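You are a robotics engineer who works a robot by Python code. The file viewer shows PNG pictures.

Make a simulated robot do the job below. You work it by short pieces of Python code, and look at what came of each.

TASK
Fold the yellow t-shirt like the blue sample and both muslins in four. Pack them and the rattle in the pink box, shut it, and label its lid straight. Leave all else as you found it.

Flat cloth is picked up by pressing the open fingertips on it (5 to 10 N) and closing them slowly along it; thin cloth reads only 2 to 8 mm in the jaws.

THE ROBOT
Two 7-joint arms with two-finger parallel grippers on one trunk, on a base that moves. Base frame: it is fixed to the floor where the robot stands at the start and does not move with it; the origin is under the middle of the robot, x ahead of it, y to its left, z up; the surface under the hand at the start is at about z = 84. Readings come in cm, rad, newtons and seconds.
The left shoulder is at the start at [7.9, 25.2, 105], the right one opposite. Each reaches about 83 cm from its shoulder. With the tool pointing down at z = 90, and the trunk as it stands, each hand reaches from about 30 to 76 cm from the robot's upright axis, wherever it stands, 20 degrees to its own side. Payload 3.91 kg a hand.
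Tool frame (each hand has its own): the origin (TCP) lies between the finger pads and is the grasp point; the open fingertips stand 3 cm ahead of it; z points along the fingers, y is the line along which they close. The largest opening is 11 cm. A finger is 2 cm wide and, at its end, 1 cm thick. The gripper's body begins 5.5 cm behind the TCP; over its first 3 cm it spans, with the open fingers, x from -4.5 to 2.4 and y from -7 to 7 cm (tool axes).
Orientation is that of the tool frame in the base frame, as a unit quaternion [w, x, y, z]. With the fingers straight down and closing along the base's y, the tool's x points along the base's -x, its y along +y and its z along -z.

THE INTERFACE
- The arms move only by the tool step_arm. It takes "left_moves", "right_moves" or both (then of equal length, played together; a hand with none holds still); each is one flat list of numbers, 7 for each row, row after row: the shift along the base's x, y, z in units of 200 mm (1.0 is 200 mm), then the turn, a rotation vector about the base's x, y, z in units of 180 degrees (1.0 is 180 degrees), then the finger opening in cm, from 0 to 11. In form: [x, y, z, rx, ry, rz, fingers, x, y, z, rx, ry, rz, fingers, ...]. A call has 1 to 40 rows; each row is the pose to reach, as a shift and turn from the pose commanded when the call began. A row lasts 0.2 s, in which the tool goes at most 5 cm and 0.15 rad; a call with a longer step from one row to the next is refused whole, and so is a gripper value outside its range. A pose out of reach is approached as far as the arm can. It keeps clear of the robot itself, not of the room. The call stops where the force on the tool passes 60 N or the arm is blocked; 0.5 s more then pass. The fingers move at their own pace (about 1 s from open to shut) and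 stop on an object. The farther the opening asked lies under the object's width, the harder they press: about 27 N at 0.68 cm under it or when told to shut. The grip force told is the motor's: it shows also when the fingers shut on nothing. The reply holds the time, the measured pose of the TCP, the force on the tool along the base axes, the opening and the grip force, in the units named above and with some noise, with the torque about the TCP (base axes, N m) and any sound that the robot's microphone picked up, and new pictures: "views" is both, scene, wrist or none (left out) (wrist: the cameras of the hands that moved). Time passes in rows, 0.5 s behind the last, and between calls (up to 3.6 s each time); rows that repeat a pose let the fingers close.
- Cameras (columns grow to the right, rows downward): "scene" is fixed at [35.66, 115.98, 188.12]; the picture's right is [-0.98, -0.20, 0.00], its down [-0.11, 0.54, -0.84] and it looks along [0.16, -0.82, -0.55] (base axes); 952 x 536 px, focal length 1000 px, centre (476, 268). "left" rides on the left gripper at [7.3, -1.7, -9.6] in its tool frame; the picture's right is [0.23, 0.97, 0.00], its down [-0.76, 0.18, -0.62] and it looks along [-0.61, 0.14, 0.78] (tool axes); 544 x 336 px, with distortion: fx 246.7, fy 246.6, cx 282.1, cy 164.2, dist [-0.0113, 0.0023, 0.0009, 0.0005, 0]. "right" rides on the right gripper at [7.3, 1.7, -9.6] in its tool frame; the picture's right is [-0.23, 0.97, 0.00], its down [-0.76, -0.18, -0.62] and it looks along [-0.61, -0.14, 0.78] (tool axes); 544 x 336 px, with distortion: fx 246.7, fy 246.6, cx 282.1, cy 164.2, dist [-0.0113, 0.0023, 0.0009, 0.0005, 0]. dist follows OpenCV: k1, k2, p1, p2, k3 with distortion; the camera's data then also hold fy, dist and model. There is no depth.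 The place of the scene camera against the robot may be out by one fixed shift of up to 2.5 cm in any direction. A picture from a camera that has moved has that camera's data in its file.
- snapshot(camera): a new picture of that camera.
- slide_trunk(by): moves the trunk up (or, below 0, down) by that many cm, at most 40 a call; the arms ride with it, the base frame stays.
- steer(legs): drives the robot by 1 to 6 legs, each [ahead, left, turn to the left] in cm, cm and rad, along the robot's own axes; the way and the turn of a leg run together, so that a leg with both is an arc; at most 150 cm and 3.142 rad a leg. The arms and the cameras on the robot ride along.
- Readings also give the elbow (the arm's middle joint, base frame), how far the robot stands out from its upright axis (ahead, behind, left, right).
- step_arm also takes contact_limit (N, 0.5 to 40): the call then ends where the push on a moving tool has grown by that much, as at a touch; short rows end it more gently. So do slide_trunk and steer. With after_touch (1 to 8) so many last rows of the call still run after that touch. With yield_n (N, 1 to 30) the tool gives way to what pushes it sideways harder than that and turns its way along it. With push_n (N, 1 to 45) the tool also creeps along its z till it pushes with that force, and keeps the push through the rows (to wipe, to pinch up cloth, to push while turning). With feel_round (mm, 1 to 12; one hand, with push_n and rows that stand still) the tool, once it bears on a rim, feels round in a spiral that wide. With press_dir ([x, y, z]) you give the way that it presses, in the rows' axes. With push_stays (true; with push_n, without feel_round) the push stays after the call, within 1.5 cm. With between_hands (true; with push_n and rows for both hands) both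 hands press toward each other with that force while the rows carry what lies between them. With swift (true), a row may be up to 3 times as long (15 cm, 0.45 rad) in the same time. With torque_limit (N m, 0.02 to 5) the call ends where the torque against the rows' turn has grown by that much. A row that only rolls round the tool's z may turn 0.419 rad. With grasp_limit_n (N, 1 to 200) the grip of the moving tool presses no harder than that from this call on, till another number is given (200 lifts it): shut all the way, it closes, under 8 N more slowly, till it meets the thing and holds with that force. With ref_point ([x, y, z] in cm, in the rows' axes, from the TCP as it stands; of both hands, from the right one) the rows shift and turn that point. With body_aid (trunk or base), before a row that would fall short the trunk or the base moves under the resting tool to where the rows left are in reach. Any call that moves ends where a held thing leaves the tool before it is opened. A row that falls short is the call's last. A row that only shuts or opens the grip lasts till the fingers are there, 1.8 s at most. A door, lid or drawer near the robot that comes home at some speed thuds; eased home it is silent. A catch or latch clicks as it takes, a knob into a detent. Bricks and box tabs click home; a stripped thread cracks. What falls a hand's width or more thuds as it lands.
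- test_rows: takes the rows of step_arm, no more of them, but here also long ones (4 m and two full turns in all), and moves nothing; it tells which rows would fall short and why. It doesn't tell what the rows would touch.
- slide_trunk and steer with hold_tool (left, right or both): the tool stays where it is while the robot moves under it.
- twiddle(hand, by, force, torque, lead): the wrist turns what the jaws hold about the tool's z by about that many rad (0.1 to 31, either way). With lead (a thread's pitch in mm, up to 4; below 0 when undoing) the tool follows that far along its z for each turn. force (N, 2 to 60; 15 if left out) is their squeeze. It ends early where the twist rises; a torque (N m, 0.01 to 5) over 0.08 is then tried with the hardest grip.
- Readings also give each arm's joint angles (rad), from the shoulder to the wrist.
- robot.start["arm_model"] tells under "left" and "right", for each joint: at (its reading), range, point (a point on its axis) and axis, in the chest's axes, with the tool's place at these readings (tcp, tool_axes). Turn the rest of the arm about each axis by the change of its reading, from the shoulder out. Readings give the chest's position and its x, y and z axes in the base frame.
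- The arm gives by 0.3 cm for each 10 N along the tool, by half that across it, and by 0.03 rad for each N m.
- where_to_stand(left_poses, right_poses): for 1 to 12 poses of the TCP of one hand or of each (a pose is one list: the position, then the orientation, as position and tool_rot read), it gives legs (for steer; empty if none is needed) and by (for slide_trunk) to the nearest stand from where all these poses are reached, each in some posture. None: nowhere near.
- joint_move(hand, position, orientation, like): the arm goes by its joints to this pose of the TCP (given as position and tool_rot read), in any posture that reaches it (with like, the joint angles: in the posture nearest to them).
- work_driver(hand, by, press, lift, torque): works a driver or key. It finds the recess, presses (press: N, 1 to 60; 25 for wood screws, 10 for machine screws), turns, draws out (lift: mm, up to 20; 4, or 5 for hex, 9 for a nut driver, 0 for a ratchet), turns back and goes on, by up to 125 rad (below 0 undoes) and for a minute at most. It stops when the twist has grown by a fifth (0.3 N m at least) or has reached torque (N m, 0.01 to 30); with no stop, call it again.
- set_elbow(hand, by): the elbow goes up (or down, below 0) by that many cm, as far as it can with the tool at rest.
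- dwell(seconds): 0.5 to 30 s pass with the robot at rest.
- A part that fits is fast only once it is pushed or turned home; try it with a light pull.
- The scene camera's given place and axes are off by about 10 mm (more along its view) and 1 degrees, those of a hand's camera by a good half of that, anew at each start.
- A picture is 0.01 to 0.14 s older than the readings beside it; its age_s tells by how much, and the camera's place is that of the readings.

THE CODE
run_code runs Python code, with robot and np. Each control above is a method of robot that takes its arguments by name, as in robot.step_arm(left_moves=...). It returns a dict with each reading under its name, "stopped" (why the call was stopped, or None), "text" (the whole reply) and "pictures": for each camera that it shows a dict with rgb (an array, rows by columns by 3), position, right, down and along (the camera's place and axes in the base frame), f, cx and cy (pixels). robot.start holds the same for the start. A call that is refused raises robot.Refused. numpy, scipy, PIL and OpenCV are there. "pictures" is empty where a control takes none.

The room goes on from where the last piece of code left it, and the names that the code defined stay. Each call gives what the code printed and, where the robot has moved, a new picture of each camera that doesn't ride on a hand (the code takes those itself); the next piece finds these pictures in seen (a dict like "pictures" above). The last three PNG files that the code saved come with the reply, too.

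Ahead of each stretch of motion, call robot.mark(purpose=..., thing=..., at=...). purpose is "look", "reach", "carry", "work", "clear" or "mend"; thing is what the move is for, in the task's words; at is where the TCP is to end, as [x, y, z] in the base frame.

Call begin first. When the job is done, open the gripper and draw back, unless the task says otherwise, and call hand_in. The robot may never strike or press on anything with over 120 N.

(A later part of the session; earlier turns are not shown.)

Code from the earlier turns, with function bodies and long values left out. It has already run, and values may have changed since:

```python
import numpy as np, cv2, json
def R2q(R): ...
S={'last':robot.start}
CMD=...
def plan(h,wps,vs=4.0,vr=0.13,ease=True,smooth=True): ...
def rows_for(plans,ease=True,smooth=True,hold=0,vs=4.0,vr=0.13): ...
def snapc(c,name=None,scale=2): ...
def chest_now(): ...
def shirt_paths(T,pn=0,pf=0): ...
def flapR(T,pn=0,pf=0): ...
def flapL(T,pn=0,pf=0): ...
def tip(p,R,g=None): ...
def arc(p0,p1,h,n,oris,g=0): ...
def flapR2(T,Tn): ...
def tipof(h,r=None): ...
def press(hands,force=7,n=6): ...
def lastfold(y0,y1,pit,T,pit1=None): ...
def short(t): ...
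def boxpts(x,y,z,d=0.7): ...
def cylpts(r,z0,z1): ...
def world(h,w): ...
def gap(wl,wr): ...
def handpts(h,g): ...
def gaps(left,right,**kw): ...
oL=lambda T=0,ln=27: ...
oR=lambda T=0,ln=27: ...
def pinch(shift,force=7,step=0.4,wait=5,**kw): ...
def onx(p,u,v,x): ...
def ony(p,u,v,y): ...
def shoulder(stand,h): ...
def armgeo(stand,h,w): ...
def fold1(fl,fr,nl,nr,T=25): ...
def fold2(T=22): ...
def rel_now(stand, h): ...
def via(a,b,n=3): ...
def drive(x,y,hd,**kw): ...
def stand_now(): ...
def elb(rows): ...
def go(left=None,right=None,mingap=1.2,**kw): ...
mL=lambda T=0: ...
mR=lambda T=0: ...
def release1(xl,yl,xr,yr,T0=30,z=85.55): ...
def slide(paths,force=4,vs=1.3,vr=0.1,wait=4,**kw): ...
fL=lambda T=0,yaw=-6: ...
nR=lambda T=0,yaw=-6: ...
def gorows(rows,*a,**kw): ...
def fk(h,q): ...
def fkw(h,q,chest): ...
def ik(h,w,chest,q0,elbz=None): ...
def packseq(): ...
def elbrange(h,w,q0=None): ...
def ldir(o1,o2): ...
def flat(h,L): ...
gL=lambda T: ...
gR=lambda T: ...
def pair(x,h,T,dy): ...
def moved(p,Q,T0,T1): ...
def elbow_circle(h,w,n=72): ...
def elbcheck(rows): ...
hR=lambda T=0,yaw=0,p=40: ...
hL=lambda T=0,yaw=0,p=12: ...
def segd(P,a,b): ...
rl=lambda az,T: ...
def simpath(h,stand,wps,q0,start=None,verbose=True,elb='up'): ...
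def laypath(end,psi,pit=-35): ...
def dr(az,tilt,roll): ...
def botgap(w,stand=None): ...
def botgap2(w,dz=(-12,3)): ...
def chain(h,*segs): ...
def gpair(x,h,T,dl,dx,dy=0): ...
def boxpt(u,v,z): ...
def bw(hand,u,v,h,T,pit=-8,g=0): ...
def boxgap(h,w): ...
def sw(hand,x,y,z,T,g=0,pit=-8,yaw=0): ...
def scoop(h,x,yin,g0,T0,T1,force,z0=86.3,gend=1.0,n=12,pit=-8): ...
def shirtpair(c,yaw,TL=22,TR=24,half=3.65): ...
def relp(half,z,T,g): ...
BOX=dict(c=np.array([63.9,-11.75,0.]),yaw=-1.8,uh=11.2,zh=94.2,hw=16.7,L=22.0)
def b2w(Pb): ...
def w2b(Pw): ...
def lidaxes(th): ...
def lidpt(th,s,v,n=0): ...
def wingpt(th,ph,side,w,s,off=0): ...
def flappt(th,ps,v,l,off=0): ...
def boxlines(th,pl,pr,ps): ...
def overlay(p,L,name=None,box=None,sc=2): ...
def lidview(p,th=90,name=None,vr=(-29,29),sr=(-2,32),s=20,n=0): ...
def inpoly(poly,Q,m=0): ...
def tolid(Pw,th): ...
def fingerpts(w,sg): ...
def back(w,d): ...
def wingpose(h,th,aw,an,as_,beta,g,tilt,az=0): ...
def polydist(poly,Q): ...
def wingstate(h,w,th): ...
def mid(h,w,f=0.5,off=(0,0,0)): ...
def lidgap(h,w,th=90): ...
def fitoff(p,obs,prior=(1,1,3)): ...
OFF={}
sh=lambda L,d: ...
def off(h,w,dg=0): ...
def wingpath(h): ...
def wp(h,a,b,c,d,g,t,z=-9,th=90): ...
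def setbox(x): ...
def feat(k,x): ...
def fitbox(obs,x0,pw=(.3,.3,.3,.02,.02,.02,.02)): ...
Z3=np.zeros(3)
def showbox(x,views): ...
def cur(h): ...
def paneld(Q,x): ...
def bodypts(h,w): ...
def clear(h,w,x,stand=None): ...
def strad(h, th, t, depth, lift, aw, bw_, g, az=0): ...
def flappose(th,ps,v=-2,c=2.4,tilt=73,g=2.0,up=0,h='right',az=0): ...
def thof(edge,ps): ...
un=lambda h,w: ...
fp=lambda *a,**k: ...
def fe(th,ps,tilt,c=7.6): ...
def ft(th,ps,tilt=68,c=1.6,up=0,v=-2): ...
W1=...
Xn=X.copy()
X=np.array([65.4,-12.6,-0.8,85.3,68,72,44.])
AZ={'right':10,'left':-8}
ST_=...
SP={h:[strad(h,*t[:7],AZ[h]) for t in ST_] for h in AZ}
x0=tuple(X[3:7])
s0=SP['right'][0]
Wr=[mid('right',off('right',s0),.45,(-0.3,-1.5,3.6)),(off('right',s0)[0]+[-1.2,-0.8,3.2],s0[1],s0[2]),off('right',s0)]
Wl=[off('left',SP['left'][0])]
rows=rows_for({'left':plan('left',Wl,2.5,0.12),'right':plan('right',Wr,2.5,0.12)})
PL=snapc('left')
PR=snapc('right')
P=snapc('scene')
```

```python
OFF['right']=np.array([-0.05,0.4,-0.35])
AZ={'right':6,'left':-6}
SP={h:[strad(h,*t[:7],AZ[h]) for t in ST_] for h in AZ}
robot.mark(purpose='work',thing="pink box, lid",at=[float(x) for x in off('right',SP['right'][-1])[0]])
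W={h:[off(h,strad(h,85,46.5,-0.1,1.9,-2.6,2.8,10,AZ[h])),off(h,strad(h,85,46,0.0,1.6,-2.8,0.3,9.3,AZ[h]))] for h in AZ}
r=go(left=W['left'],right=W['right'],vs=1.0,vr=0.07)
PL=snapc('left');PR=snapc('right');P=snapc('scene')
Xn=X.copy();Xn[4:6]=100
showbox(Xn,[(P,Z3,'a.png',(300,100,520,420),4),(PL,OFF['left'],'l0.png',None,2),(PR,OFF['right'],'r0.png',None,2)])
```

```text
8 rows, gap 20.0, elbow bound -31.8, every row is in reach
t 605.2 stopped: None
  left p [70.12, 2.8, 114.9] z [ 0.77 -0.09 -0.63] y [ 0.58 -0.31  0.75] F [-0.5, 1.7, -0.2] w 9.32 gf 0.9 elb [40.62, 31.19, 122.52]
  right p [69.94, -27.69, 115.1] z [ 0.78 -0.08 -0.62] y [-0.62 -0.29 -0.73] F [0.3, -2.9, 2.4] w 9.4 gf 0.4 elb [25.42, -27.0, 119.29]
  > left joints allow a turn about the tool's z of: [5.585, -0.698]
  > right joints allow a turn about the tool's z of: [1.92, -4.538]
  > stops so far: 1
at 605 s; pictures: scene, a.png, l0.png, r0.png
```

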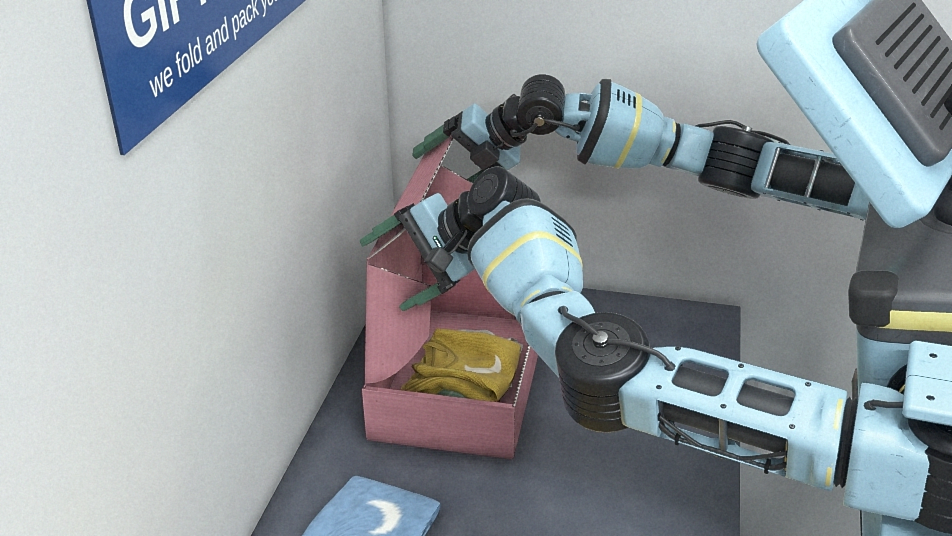

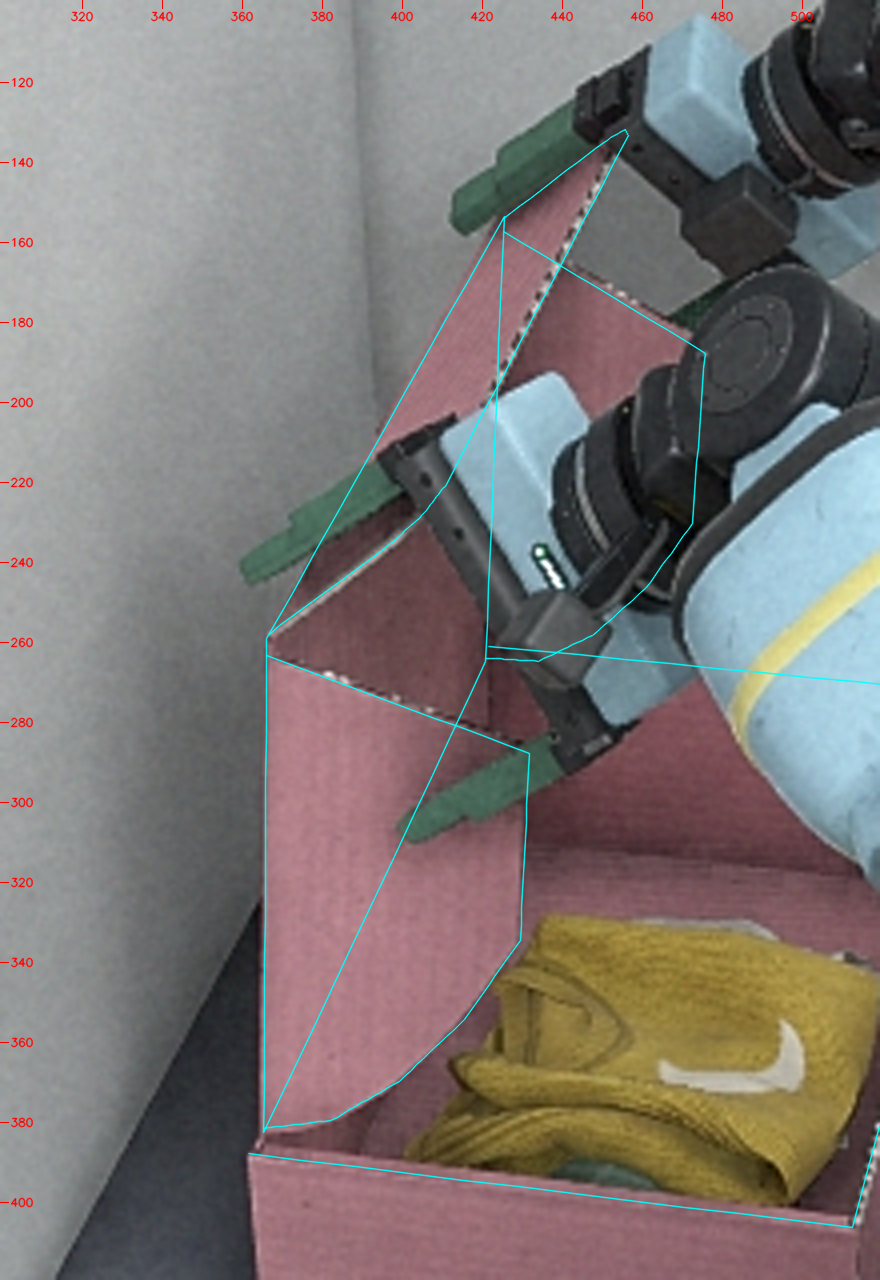

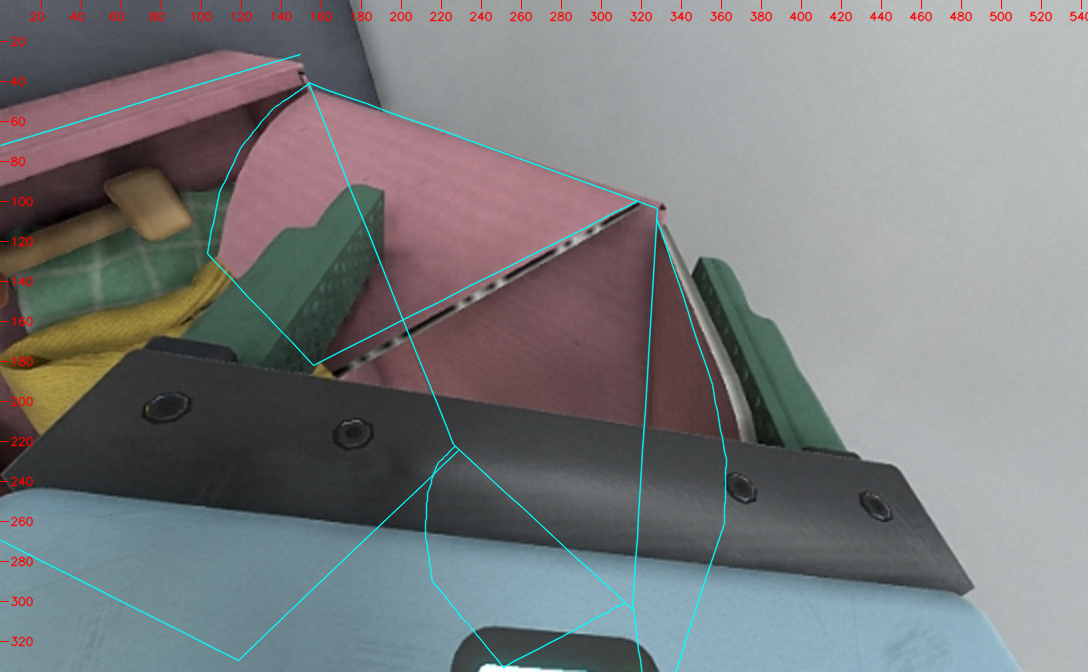

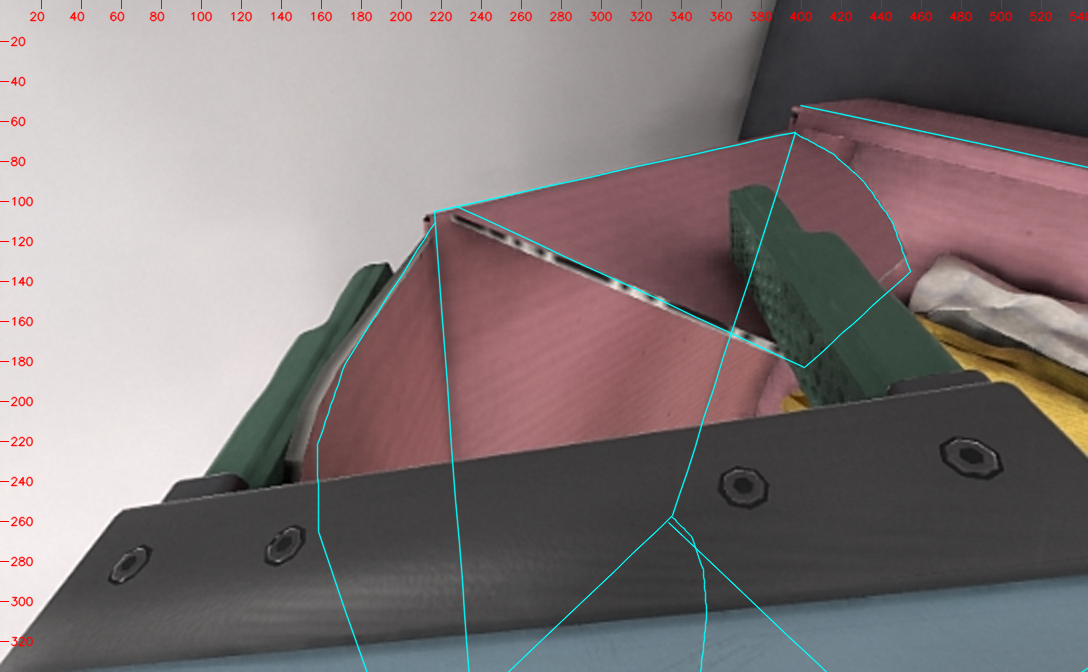

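```python
T=[(77,43,-0.15,1.15,-2.8,0.3,9.2),(70,39,0.0,1.1,-2.8,0.3,9.2),(63,31,0.3,1.1,-2.8,0.4,9.2)]
W={h:[off(h,strad(h,*t,AZ[h])) for t in T] for h in AZ}
for w,t in zip(W['right'],T): print(np.round(elbow_circle('right',w)[0][:,1].min(),1),wingstate('right',un('right',w),t[0]).split('|')[0],armgeo(stand_now(),'right',w))
r=go(left=W['left'],right=W['right'],vs=0.9,vr=0.06,wall=-38.5,contact_limit=15)
PL=snapc('left');PR=snapc('right');P=snapc('scene')
Xn=X.copy();Xn[3:7]=(63,99,99,50)
showbox(Xn,[(P,Z3,'a.png',(340,100,560,440),4),(PL,OFF['left'],'l0.png',None,2),(PR,OFF['right'],'r0.png',None,2)])
```

```text
-32.6 B phi>=99 at r8.0 s18.1 (n=316)  (np.float64(53.248397656032566), np.float64(-34.88856344583965))
-34.6 B phi>=98 at r7.9 s18.3 (n=222)  (np.float64(50.450529523560874), np.float64(-36.60734898817325))
-35.8 B phi>=97 at r7.6 s18.3 (n=123)  (np.float64(48.54616271119649), np.float64(-37.64847864481695))
11 rows, gap 20.0, elbow bound -37.6, every row is in reach
t 609.2 stopped: None
  left p [62.05, 2.96, 111.73] z [ 0.85 -0.1  -0.52] y [ 0.47 -0.31  0.83] F [-1.6, 0.7, 4.8] w 9.4 gf 2.0 elb [41.2, 35.2, 119.0]
  right p [61.89, -27.47, 112.12] z [ 0.85 -0.09 -0.51] y [-0.51 -0.31 -0.8 ] F [-1.4, 0.0, 6.2] w 9.22 gf 2.8 elb [17.0, -33.89, 114.2]
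  > left joints allow a turn about the tool's z of: [5.061, -0.349]
  > right joints allow a turn about the tool's z of: [1.92, -5.76]
  > stops so far: 1
at 609 s; pictures: scene, a.png, l0.png, r0.png
```

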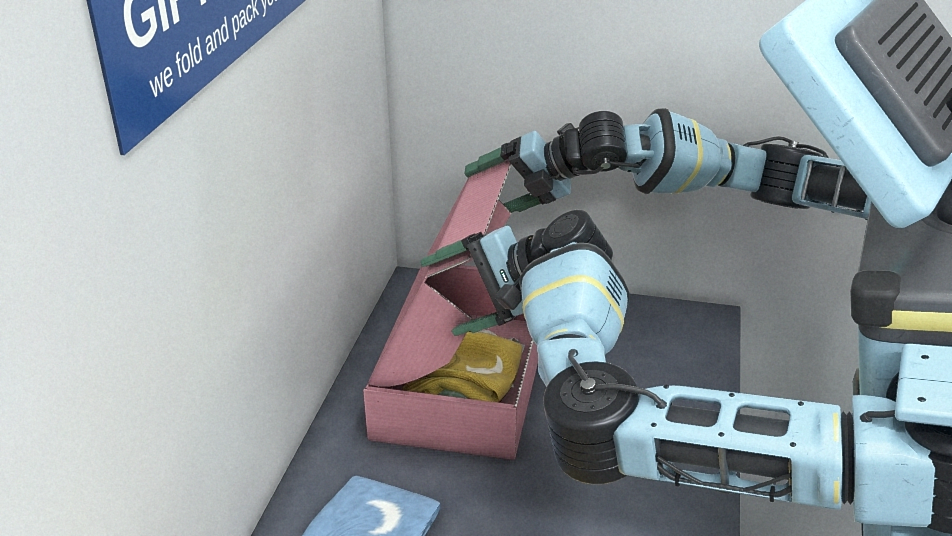

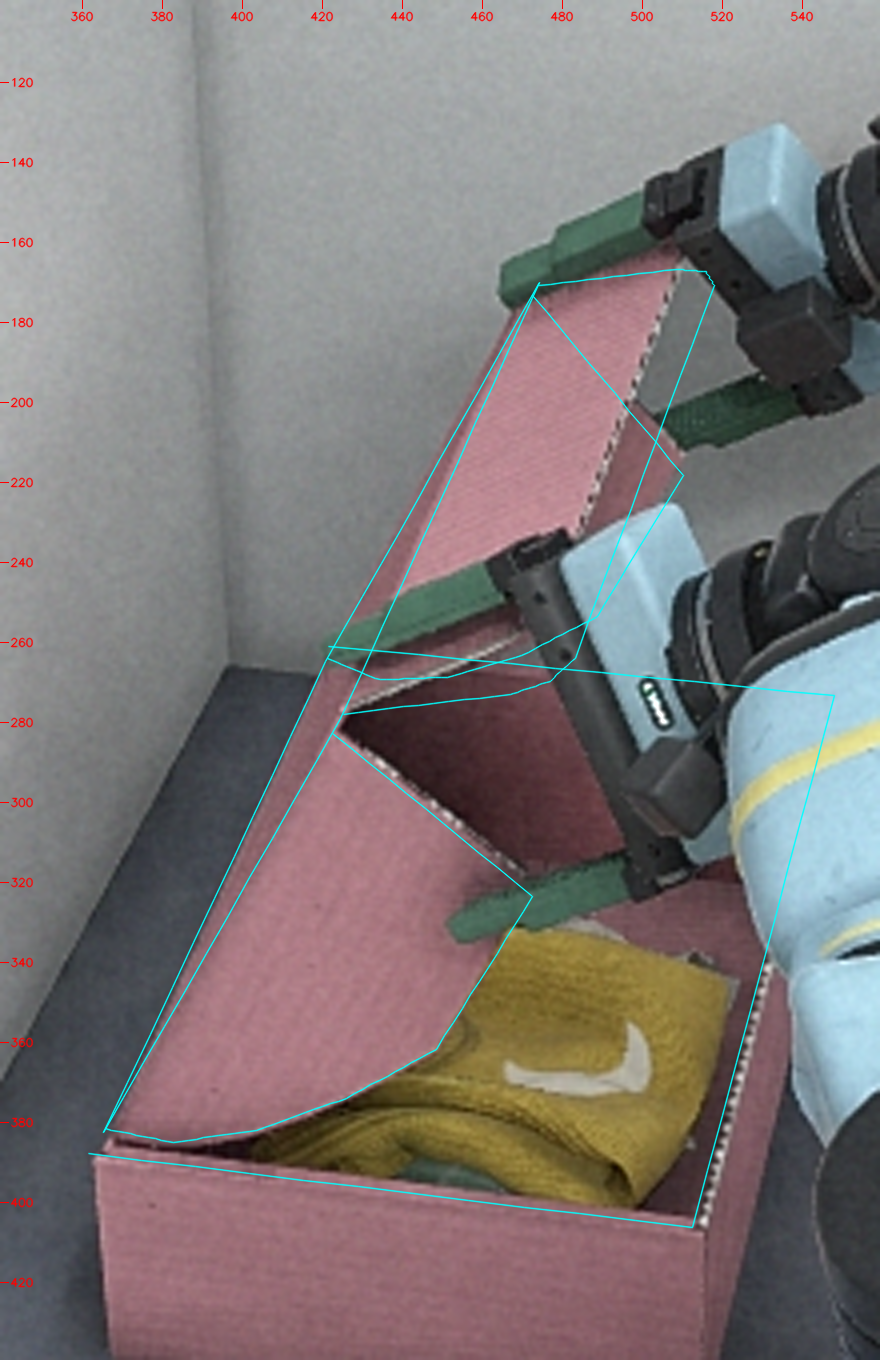

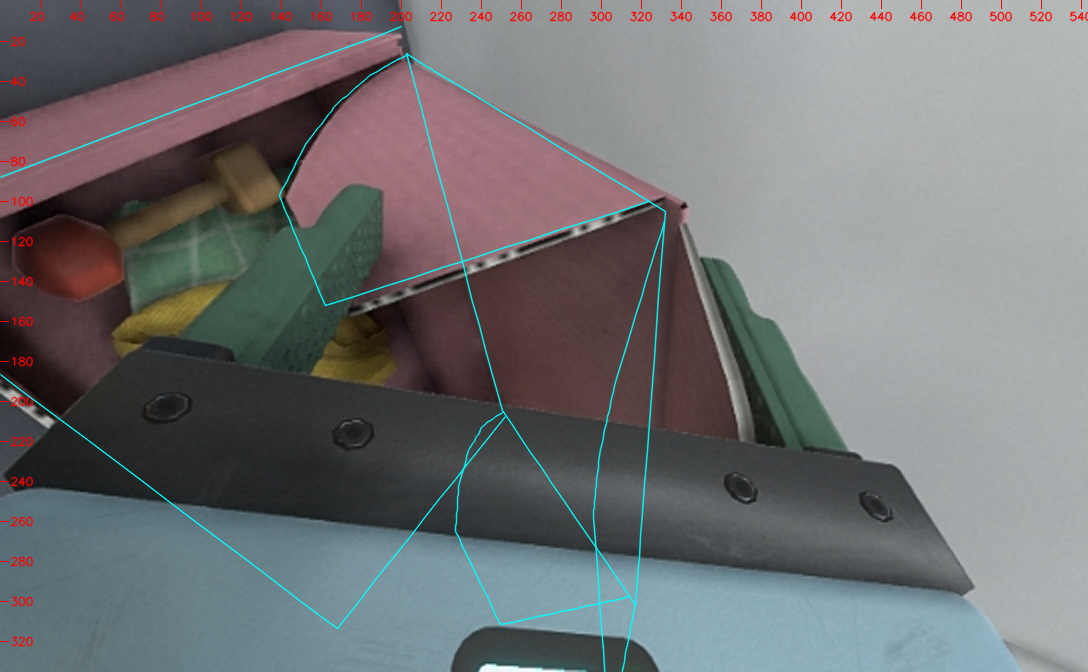

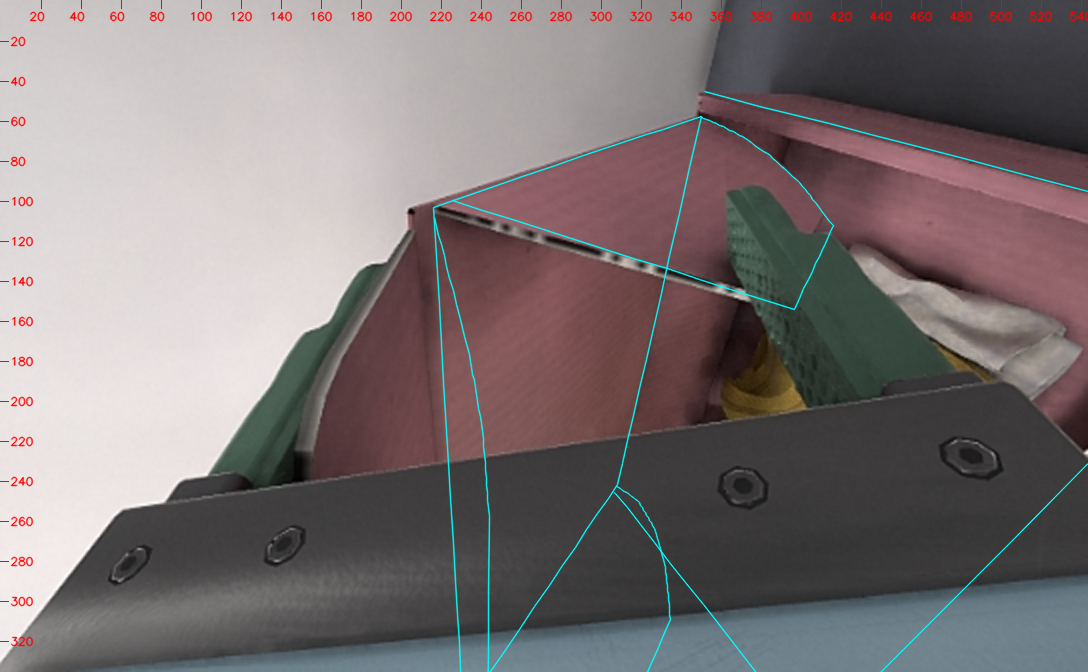

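```python
BOX['c']=np.array([65.2,-12.55,0.]);X[0:2]=BOX['c'][:2]
T=[(58,21,0.5,1.4,-2.8,0.5,9.2),(52,8,1.3,1.35,-2.8,1.0,9.2)]
W={h:[off(h,strad(h,*t,AZ[h])) for t in T] for h in AZ}
for w,t in zip(W['right'],T): print(np.round(w[0],1),np.round(elbow_circle('right',w)[0][:,1].min(),1),clear('right',un('right',w),(t[0],92,92,42)))
r=go(left=W['left'],right=W['right'],vs=0.9,vr=0.06,wall=-38.5,contact_limit=12)
PL=snapc('left');PR=snapc('right');P=snapc('scene')
Xn=X.copy();Xn[3:7]=(52,90,90,42)
showbox(Xn,[(P,Z3,'a.png',(340,130,580,470),4),(PL,OFF['left'],'l0.png',None,2),(PR,OFF['right'],'r0.png',None,2)])
```

```text
[ 60.3 -27.4 111.4] -36.1 A[lid 0.6 wr 2.3 flap 0.6] B[wr 0.2] body[flap 0.6] y-37.5 x66.2 d48.1 eb-38.1
[ 58.9 -27.6 110. ] -36.1 A[lid 0.5 wr 2.2 flap 0.5] B[wr 1.2] body[flap 0.7] y-37.8 x65.1 d48.3 eb-38.1
6 rows, gap 20.1, elbow bound -38.1, every row is in reach
t 611.3 stopped: None
  left p [58.97, 3.26, 110.01] z [ 0.72 -0.09 -0.69] y [ 0.61 -0.39  0.69] F [-1.7, 0.4, 3.8] w 9.35 gf 1.6 elb [41.18, 35.31, 118.8]
  right p [58.82, -27.69, 110.38] z [ 0.73 -0.07 -0.68] y [-0.66 -0.36 -0.66] F [-2.4, -0.4, 5.3] w 9.18 gf 1.9 elb [16.5, -34.69, 115.39]
  > left joints allow a turn about the tool's z of: [6.109, -0.524]
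  > right joints allow a turn about the tool's z of: [1.92, -4.887]
  > stops so far: 1
at 611 s; pictures: scene, a.png, l0.png, r0.png
```

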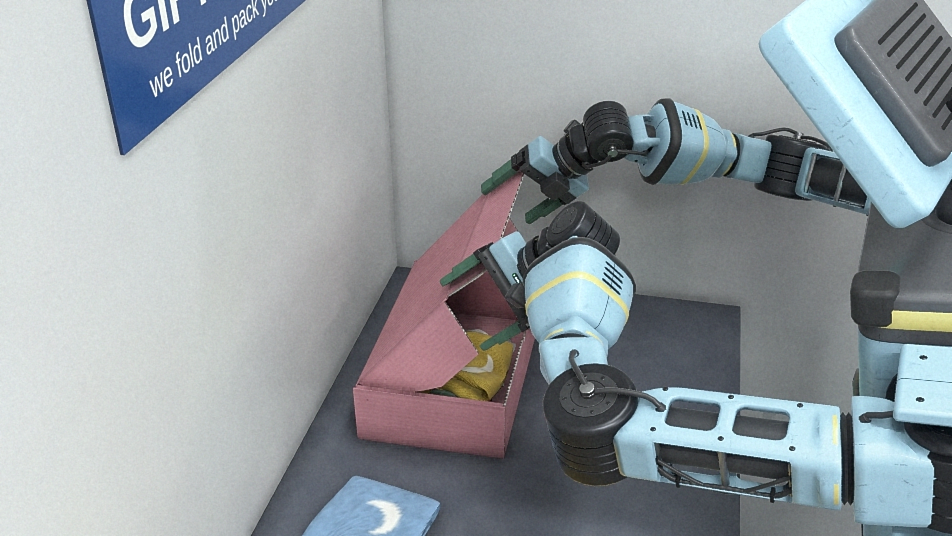

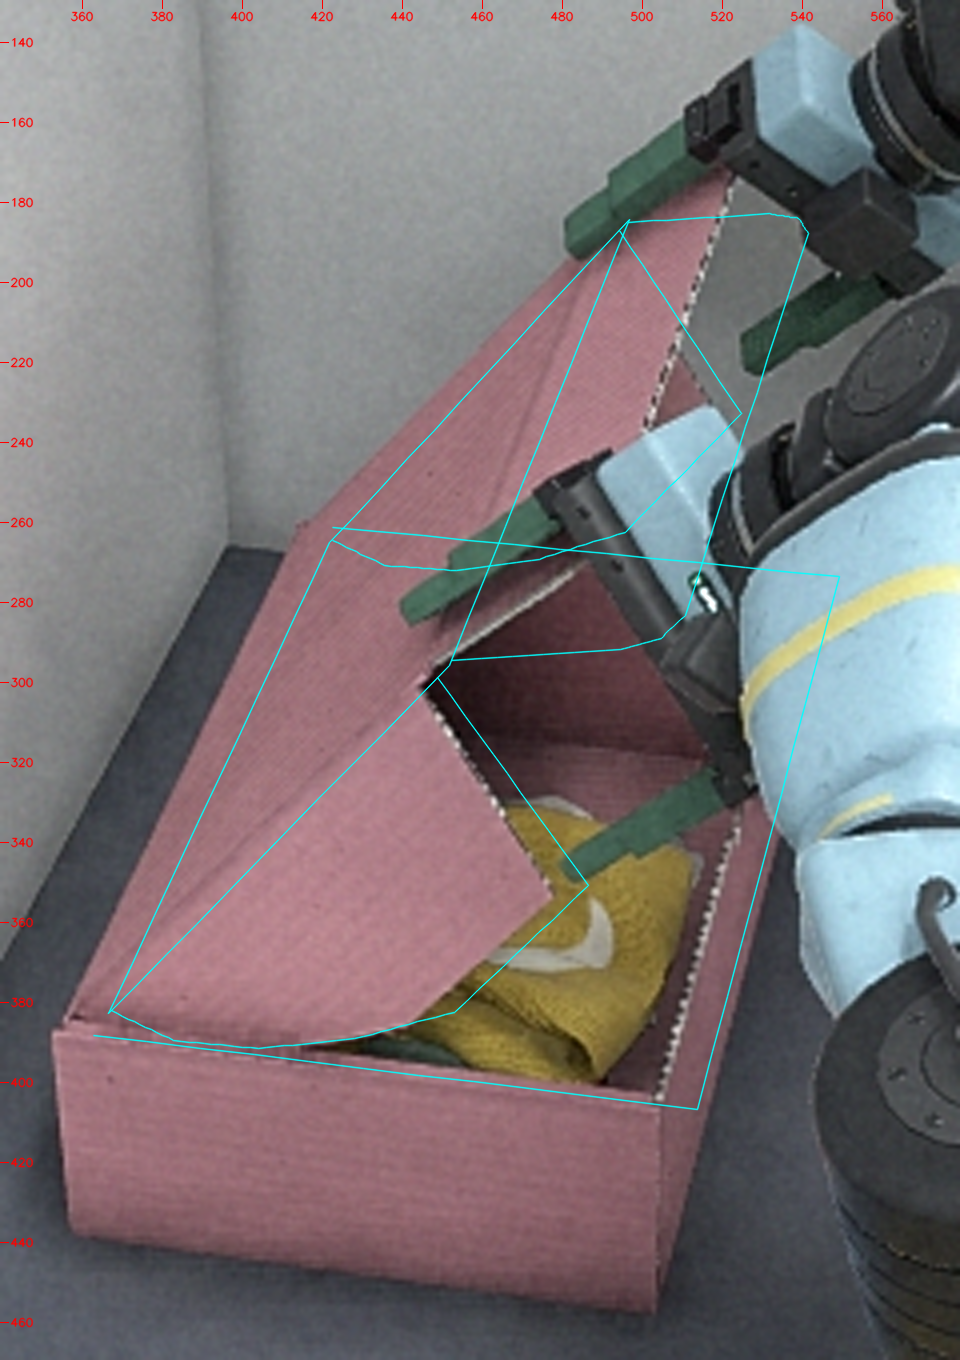

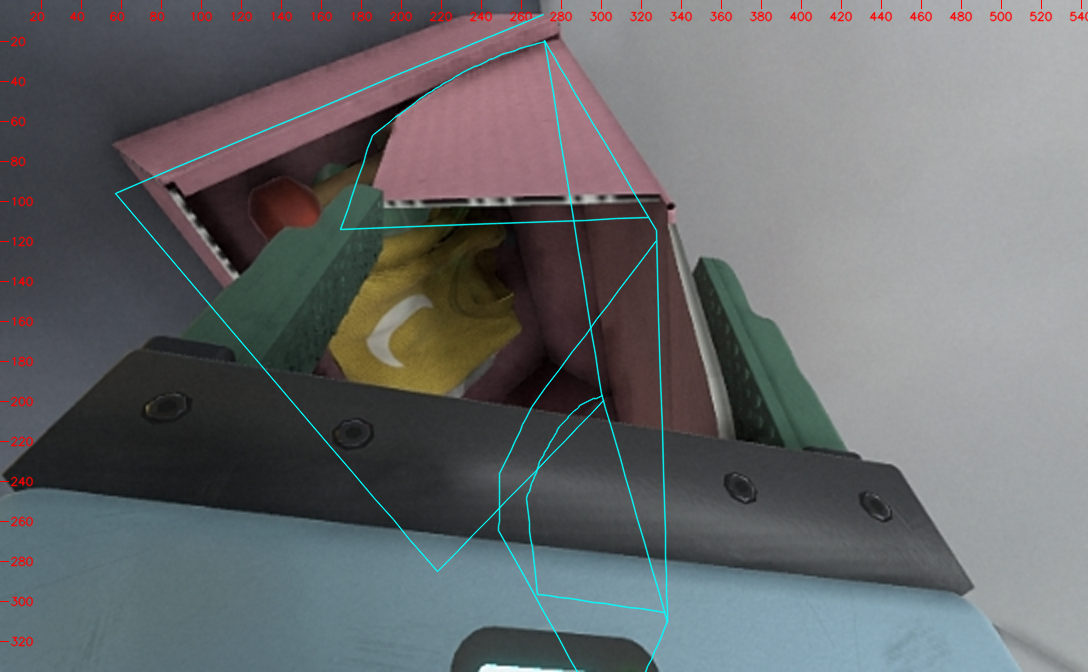

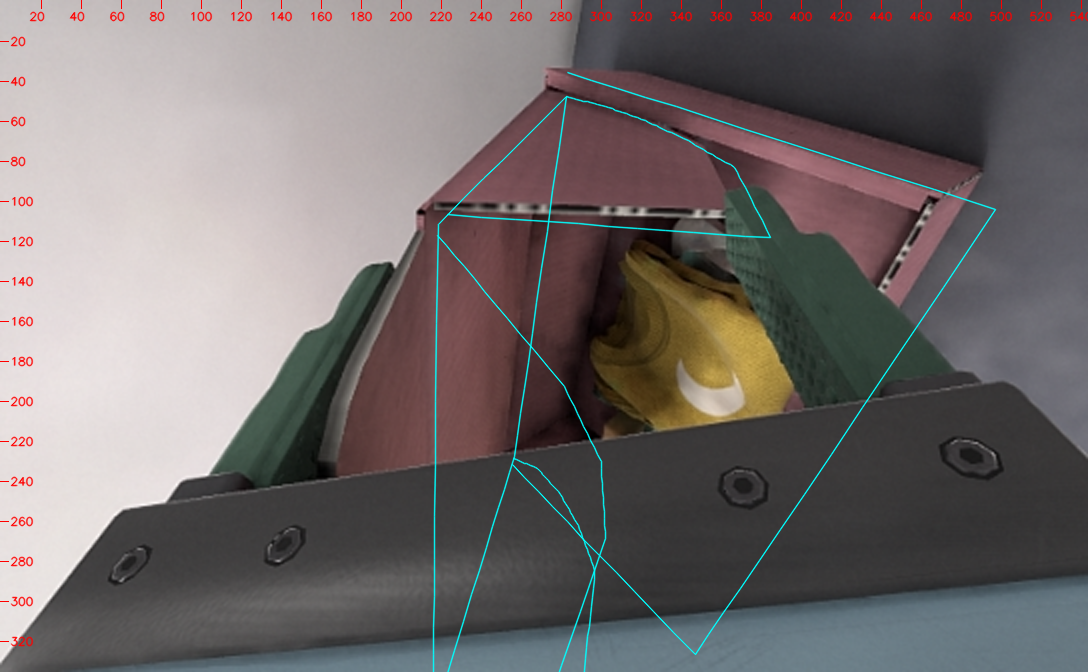

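```python
X=fitbox([(P,Z3,1,[(('b',-11.3,18,94.2),(504,406)),(('b',11.4,18,94.2),(352.7,387)),(('l',22,16.7),(444,299)),(('wl',9.2,18),(477,353)),(('b',11.4,-18,94.2),(413.5,260))]),
          (PL,OFF['left'],.5,[(('l',22,16.7),(335,102)),(('b',-11.3,18,94.2),(57,72))]),
          (PR,OFF['right'],.5,[(('l',22,-16.7),(210,105)),(('b',-11.3,-18,94.2),(490,86)),(('b',11.4,-18,94.2),(273,34))])],[66.8,-12.6,-0.8,51,88,88,18])
showbox(X,[(P,Z3,'a.png',(340,130,580,470),4),(PL,OFF['left'],'l0.png',None,2),(PR,OFF['right'],'r0.png',None,2)])
for h in AZ:
    w=cur(h);print(h,np.round(w[1].inv().apply(lidpt(X[3],22,(14 if h=='left' else -14))-w[0]),2),clear(h,w,tuple(X[3:7])))
```

```text
[ 66.4 -12.4  -0.9  51.4  87.9  88.   18. ] [[1.4, 0.8], [2.0, 1.1], [0.4, -2.2], [1.2, 0.5], [2.6, 1.2], [0.6, -0.0], [7.6, 7.1], [0.5, 1.4], [-6.0, 7.7], [2.0, 0.8]]
right [-0.49 -4.22  2.88] A[lid 0.2 wr 1.9 flap 0.2] B[wr 2.4] body[flap 0.5] y-38.0 x64.9 d48.1 eb-38.3
left [0.04 4.27 2.95] A[lid 0.0 wl 2.2 flap 0.0] B[wl 2.1] body[flap 0.7] y15.3 x65.3 d49.4 eb7.1
at 611 s; pictures: a.png, l0.png, r0.png
```

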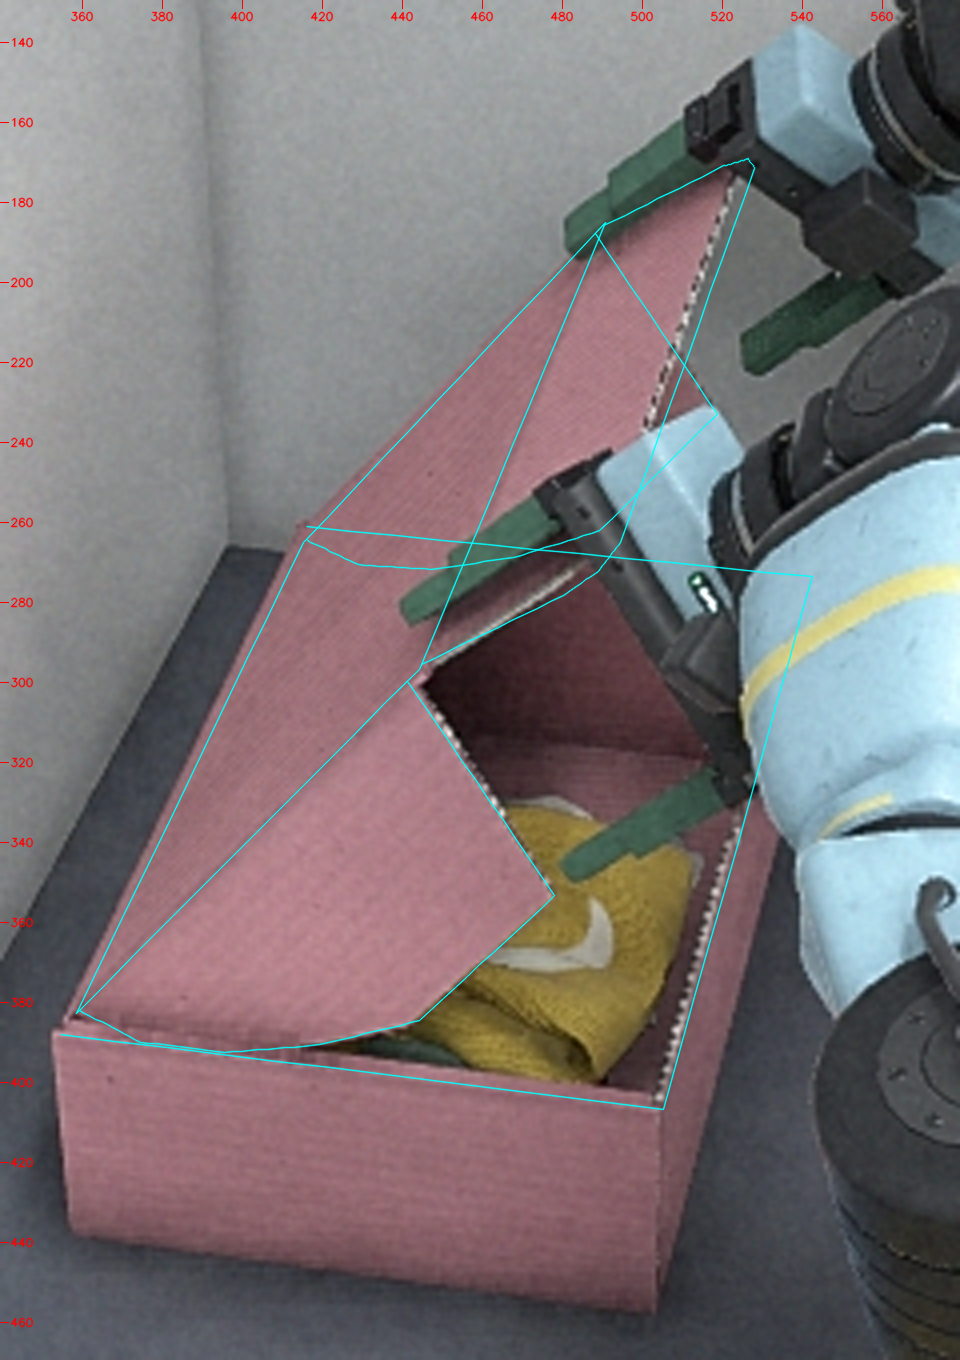

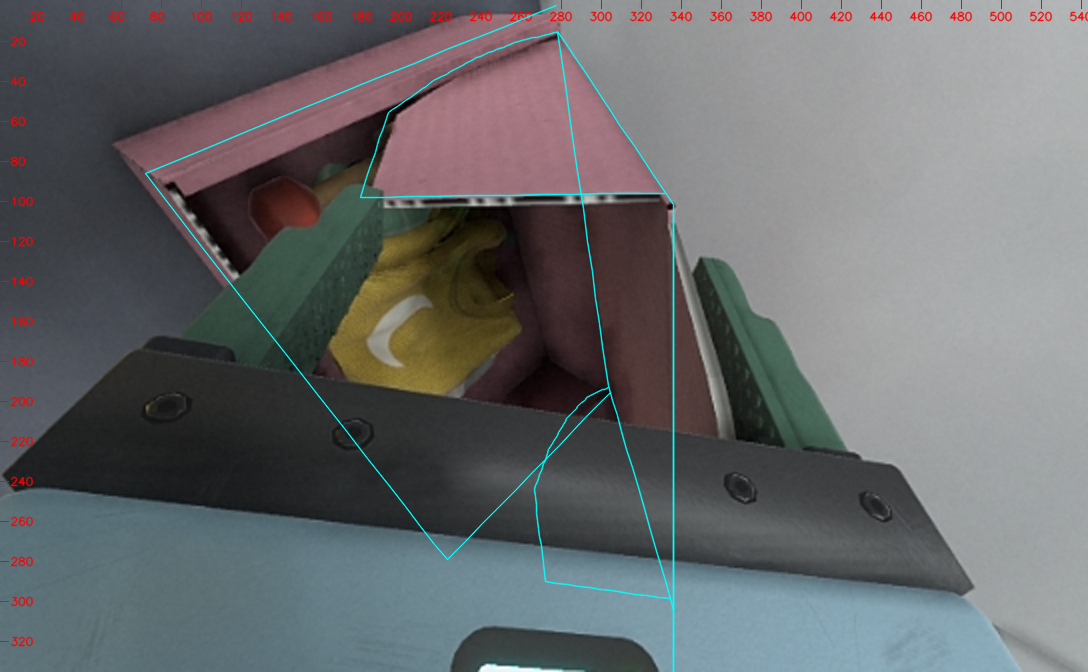

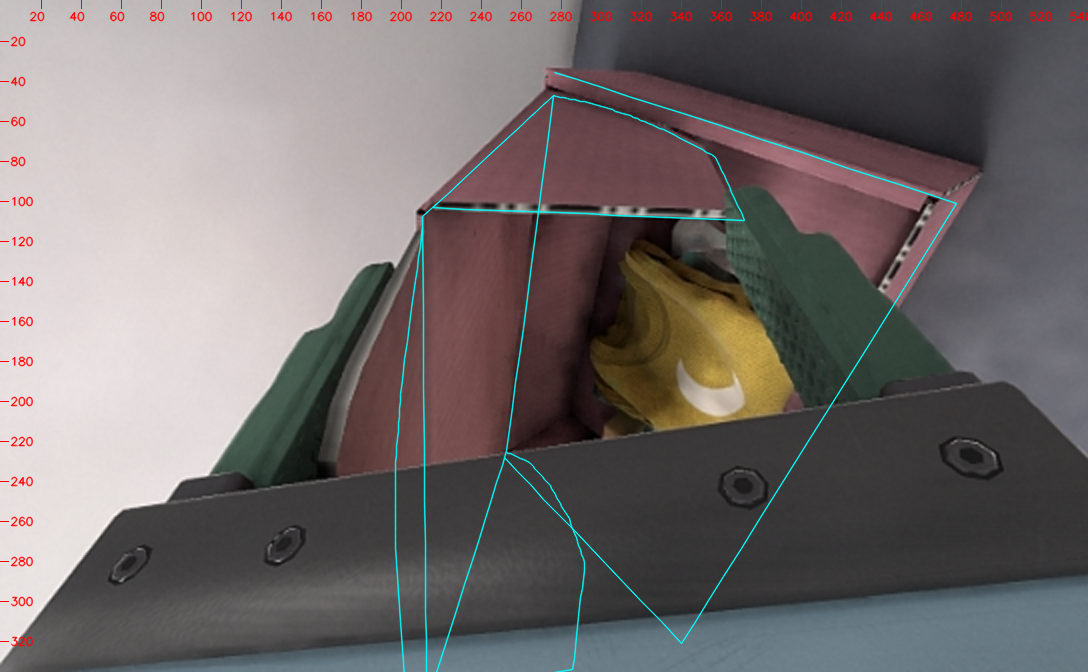

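```python
X=np.array([66.6,-12.5,-0.9,51.5,88,88,14.]);setbox(X)
def anchor(th,s=9,v=-3,tilt=36,up=0,g=3.0,h='right',az=0):
    R=dr(BOX['yaw']+az,tilt,180);return (lidpt(th,s,v,-0.15-up)+R.apply([1,0,-3]),R,g)
cl=CMD['left'];cr=CMD['right']
Atip=lambda h,w:w[0]+w[1].apply([0,(1 if h=='left' else -1)*(w[2]/2+.5),3])
def leftat(th,s,n):
    w=(cl['p'],cl['R'],cl['g']);a=Atip('left',un('left',w));v=tolid(np.array([a]),51.5)[1][0]
    return (cl['p']+lidpt(th,s,v,n)-a,cl['R'],cl['g'])
print(np.round(np.array(tolid(np.array([Atip('left',cur('left'))]),51.5)).ravel(),2))
L0=back((cl['p'],cl['R'],cl['g']),1.2);R0=back((cr['p'],cr['R'],cr['g']),1.2)
R1=(R0[0]+[0.6,-2.4,2.5],R0[1],9.8);R2=(R0[0]+[2.5,-1.5,8],dr(-0.9,42,180+45),8)
R3=(np.array([64,-19,113.5]),dr(-0.9,37,180+10),3.5);R4=off('right',anchor(27,up=2.0))
Lr=chain('right',([R0],0.5,0.1,True),([R1,R2,R3,R4],2.4,0.13,True))
k=len(chain('right',([R0],0.5,0.1,True)))
hold=3;n=len(Lr)-k-hold
TH=[51.5]*(k+hold)+list(51.5+(27-51.5)*(0.5-0.5*np.cos(np.pi*np.minimum(1,np.arange(1,n+1)/(n-2)))))
Ll=[(cl['p']+(L0[0]-cl['p'])*(i+1)/k,cl['R'],cl['g']) for i in range(k)]+[L0]*hold
a0=np.array(tolid(np.array([Atip('left',un('left',L0))]),51.5)).ravel();print(np.round(a0,2))
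for j,th in enumerate(TH[k+hold:]):
    f=min(1,(j+1)/4);Ll.append(leftat(th,a0[0]+(23.3-a0[0])*f,a0[2]+(0.0-a0[2])*f))
for th,a,b in zip(TH,Ll,Lr): print('%.0f'%th,np.round(b[0],1),clear('right',un('right',b),(th,88,88,40)),'%.1f'%elbow_circle('right',b)[0][:,1].min(),'| L',clear('left',un('left',a),(th,88,88,40)))
rows={'left':Ll,'right':Lr};gorows(rows,dry=True);elbcheck({'left':Ll})
```

```text
[22.24 13.75 -0.6 ]
[22.96 13.92 -0.43]
52 [ 58.8 -27.6 110.2] A[lid 0.0 wr 1.8 flap 0.0] B[wr 2.6] body[flap 1.7] y-37.8 x64.9 d48.2 eb-38.2 -36.2 | L A[lid 0.0 wl 1.9 flap 0.0] B[wl 2.3] body[flap 1.9] y15.2 x65.3 d49.6 eb7.1
52 [ 58.5 -27.6 110.5] A[lid 0.2 wr 2.0 flap 0.0] B[wr 3.0] body[flap 2.0] y-37.8 x64.6 d47.9 eb-38.3 -36.4 | L A[lid 0.3 wl 2.0 flap 0.0] B[wl 2.6] body[flap 2.2] y15.3 x65.1 d49.4 eb7.1
52 [ 58.2 -27.5 110.7] A[lid 0.6 wr 2.3 flap 0.1] B[] body[flap 2.4] y-37.8 x64.4 d47.6 eb-38.4 -36.5 | L A[lid 0.6 wl 2.2 flap 0.1] B[wl 2.8] body[flap 2.5] y15.3 x64.9 d49.2 eb7.1
52 [ 58.1 -27.5 110.9] A[lid 0.8 wr 2.4 flap 0.2] B[] body[flap 2.6] y-37.7 x64.2 d47.5 eb-38.5 -36.6 | L A[lid 0.9 wl 2.3 flap 0.3] B[] body[flap 2.8] y15.3 x64.7 d49.1 eb7.0
52 [ 58.2 -28.7 111.7] A[lid 1.4 wr 2.6 flap 1.2] B[] body[] y-38.9 x64.5 d48.1 eb-38.6 -36.7 | L A[lid 0.9 wl 2.3 flap 0.3] B[] body[flap 2.8] y15.3 x64.7 d49.1 eb7.0
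52 [ 58.7 -29.9 113.4] A[] B[] body[] y-40.2 x65.0 d49.1 eb-38.6 -36.7 | L A[lid 0.9 wl 2.3 flap 0.3] B[] body[flap 2.8] y15.3 x64.7 d49.1 eb7.0
52 [ 59.2 -29.8 115.5] A[] B[] body[] y-40.2 x65.3 d50.1 eb-38.2 -36.2 | L A[lid 0.9 wl 2.3 flap 0.3] B[] body[flap 2.8] y15.3 x64.7 d49.1 eb7.0
51 [ 59.8 -29.5 117.6] A[] B[] body[] y-39.8 x65.5 d51.2 eb-37.6 -35.6 | L A[lid 1.0 wl 2.4 flap 0.2] B[] body[flap 2.9] y15.2 x64.4 d48.9 eb7.0
50 [ 60.4 -29.1 118.8] A[] B[] body[] y-39.2 x65.8 d52.3 eb-37.0 -34.8 | L A[lid 1.0 wl 2.5 flap 0.2] B[] body[] y15.3 x63.8 d48.5 eb6.9
47 [ 61.1 -28.2 118.7] A[] B[] body[] y-37.7 x65.9 d52.9 eb-36.3 -34.1 | L A[lid 1.1 wl 2.5 flap 0.2] B[] body[] y15.3 x63.0 d47.9 eb6.9
44 [ 61.7 -26.2 117.9] A[] B[] body[] y-35.0 x66.1 d52.9 eb-35.5 -33.3 | L A[lid 1.2 wl 2.6 flap 0.2] B[] body[] y15.3 x62.0 d47.3 eb6.8
41 [ 62.4 -23.6 116.7] A[] B[] body[] y-31.6 x66.3 d52.8 eb-34.5 -32.2 | L A[lid 1.2 wl 2.6 flap 0.3] B[] body[] y15.3 x61.1 d46.7 eb6.8
38 [ 63.1 -21.1 115.2] A[] B[] body[] y-28.1 x66.6 d52.9 eb-33.3 -30.9 | L A[lid 1.2 wl 2.6 flap 0.3] B[] body[] y15.3 x60.2 d46.2 eb6.8
34 [ 63.8 -19.2 113.8] A[] B[] body[] y-25.5 x67.0 d53.4 eb-32.1 -29.7 | L A[lid 1.2 wl 2.6 flap 0.3] B[] body[] y15.3 x59.4 d45.7 eb6.9
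31 [ 64.7 -18.1 112.3] A[] B[] body[] y-24.3 x67.7 d54.0 eb-31.1 -28.6 | L A[lid 1.2 wl 2.6 flap 0.4] B[] body[] y15.3 x58.7 d45.4 eb6.9
29 [ 65.7 -17.1 110.5] A[] B[] body[] y-23.3 x68.6 d54.8 eb-30.1 -27.4 | L A[lid 1.2 wl 2.6 flap 0.4] B[] body[] y15.3 x58.3 d45.3 eb6.9
27 [ 66.7 -16.3 108.6] A[] B[] body[] y-22.3 x69.6 d55.7 eb-28.9 -26.1 | L A[lid 1.2 wl 2.6 flap 0.4] B[] body[] y15.3 x58.0 d45.2 eb6.9
27 [ 67.9 -15.6 106.4] A[] B[] body[] y-21.6 x70.6 d56.8 eb-27.6 -24.5 | L A[lid 1.2 wl 2.6 flap 0.4] B[] body[] y15.3 x57.9 d45.1 eb6.9
27 [ 69.1 -15.2 104.1] A[lid 3.0] B[lid 2.9] body[] y-21.1 x71.9 d58.1 eb-26.1 -22.6 | L A[lid 1.2 wl 2.6 flap 0.4] B[] body[] y15.3 x57.9 d45.1 eb6.9
27 [ 69.7 -15.1 102.9] A[lid 2.1] B[lid 2.1] body[] y-21.0 x72.6 d58.9 eb-25.2 -21.5 | L A[lid 1.2 wl 2.6 flap 0.4] B[] body[] y15.3 x57.9 d45.1 eb6.9
20 rows, gap 11.8, elbow bound -38.5, every row is in reach
NOT MOVED
left 
  0: low 105 up 135 j5 -1.97 j6 1.08 j7 3.00 e0.1 d52
  3: low 105 up 136 j5 -1.98 j6 1.11 j7 3.00 e0.1 d51
  5: low 105 up 136 j5 -1.98 j6 1.11 j7 3.00 e0.1 d51
  8: low 104 up 134 j5 -2.05 j6 1.18 j7 3.00 e0.1 d51
  11: low 102 up 128 j5 -2.24 j6 1.37 j7 3.00 e0.1 d49
  14: low 99 up 123 j5 -2.40 j6 1.49 j7 3.00 e0.1 d48
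  16: low 99 up 122 j5 -2.45 j6 1.52 j7 3.00 e0.1 d47
  19: low 98 up 121 j5 -2.46 j6 1.52 j7 3.00 e0.1 d47
at 611 s; pictures: scene
```

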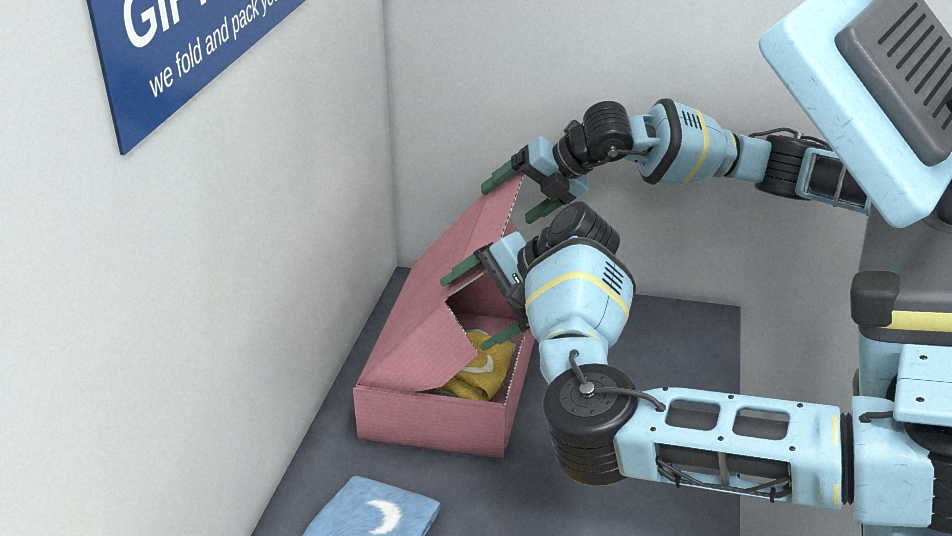

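```python
robot.mark(purpose='reach',thing="pink box, top of the lid",at=[float(x) for x in R4[0]])
R0=back((cr['p'],cr['R'],cr['g']),0.8);R1=(R0[0]+[1.0,-2.3,2.6],R0[1],9.8);R2=(R0[0]+[2.6,-1.5,7.5],dr(-0.9,42,180+45),8)
Lr=chain('right',([R0],0.4,0.1,True),([R1,R2],2.2,0.13,True))
k=3;Ll=[(cl['p']+(L0[0]-cl['p'])*min(1,(i+1)/k),cl['R'],cl['g']) for i in range(len(Lr))]
r=gorows({'left':Ll,'right':Lr},wall=-38.6,contact_limit=12)
PL=snapc('left');PR=snapc('right');P=snapc('scene')
Xn=X.copy();Xn[3:7]=(52,88,88,35)
showbox(Xn,[(P,Z3,'a.png',(340,130,580,470),4),(PL,OFF['left'],'l0.png',None,2)])
```

```text
10 rows, gap 20.6, elbow bound -38.3, every row is in reach
t 616.1 stopped: None
  left p [58.32, 3.42, 110.65] z [ 0.72 -0.09 -0.69] y [ 0.61 -0.39  0.69] F [-0.1, -0.7, 1.7] w 9.35 gf 0.8 elb [41.32, 35.4, 119.1]
  right p [61.04, -29.16, 117.99] z [ 0.67 -0.01 -0.74] y [-0.53 -0.7  -0.48] F [0.1, -0.1, 0.0] w 7.95 gf 0.1 elb [19.89, -33.3, 120.7]
  > left joints allow a turn about the tool's z of: [6.109, -0.524]
  > right joints allow a turn about the tool's z of: [2.443, -4.014]
  > stops so far: 1
at 616 s; pictures: scene, a.png, l0.png
```

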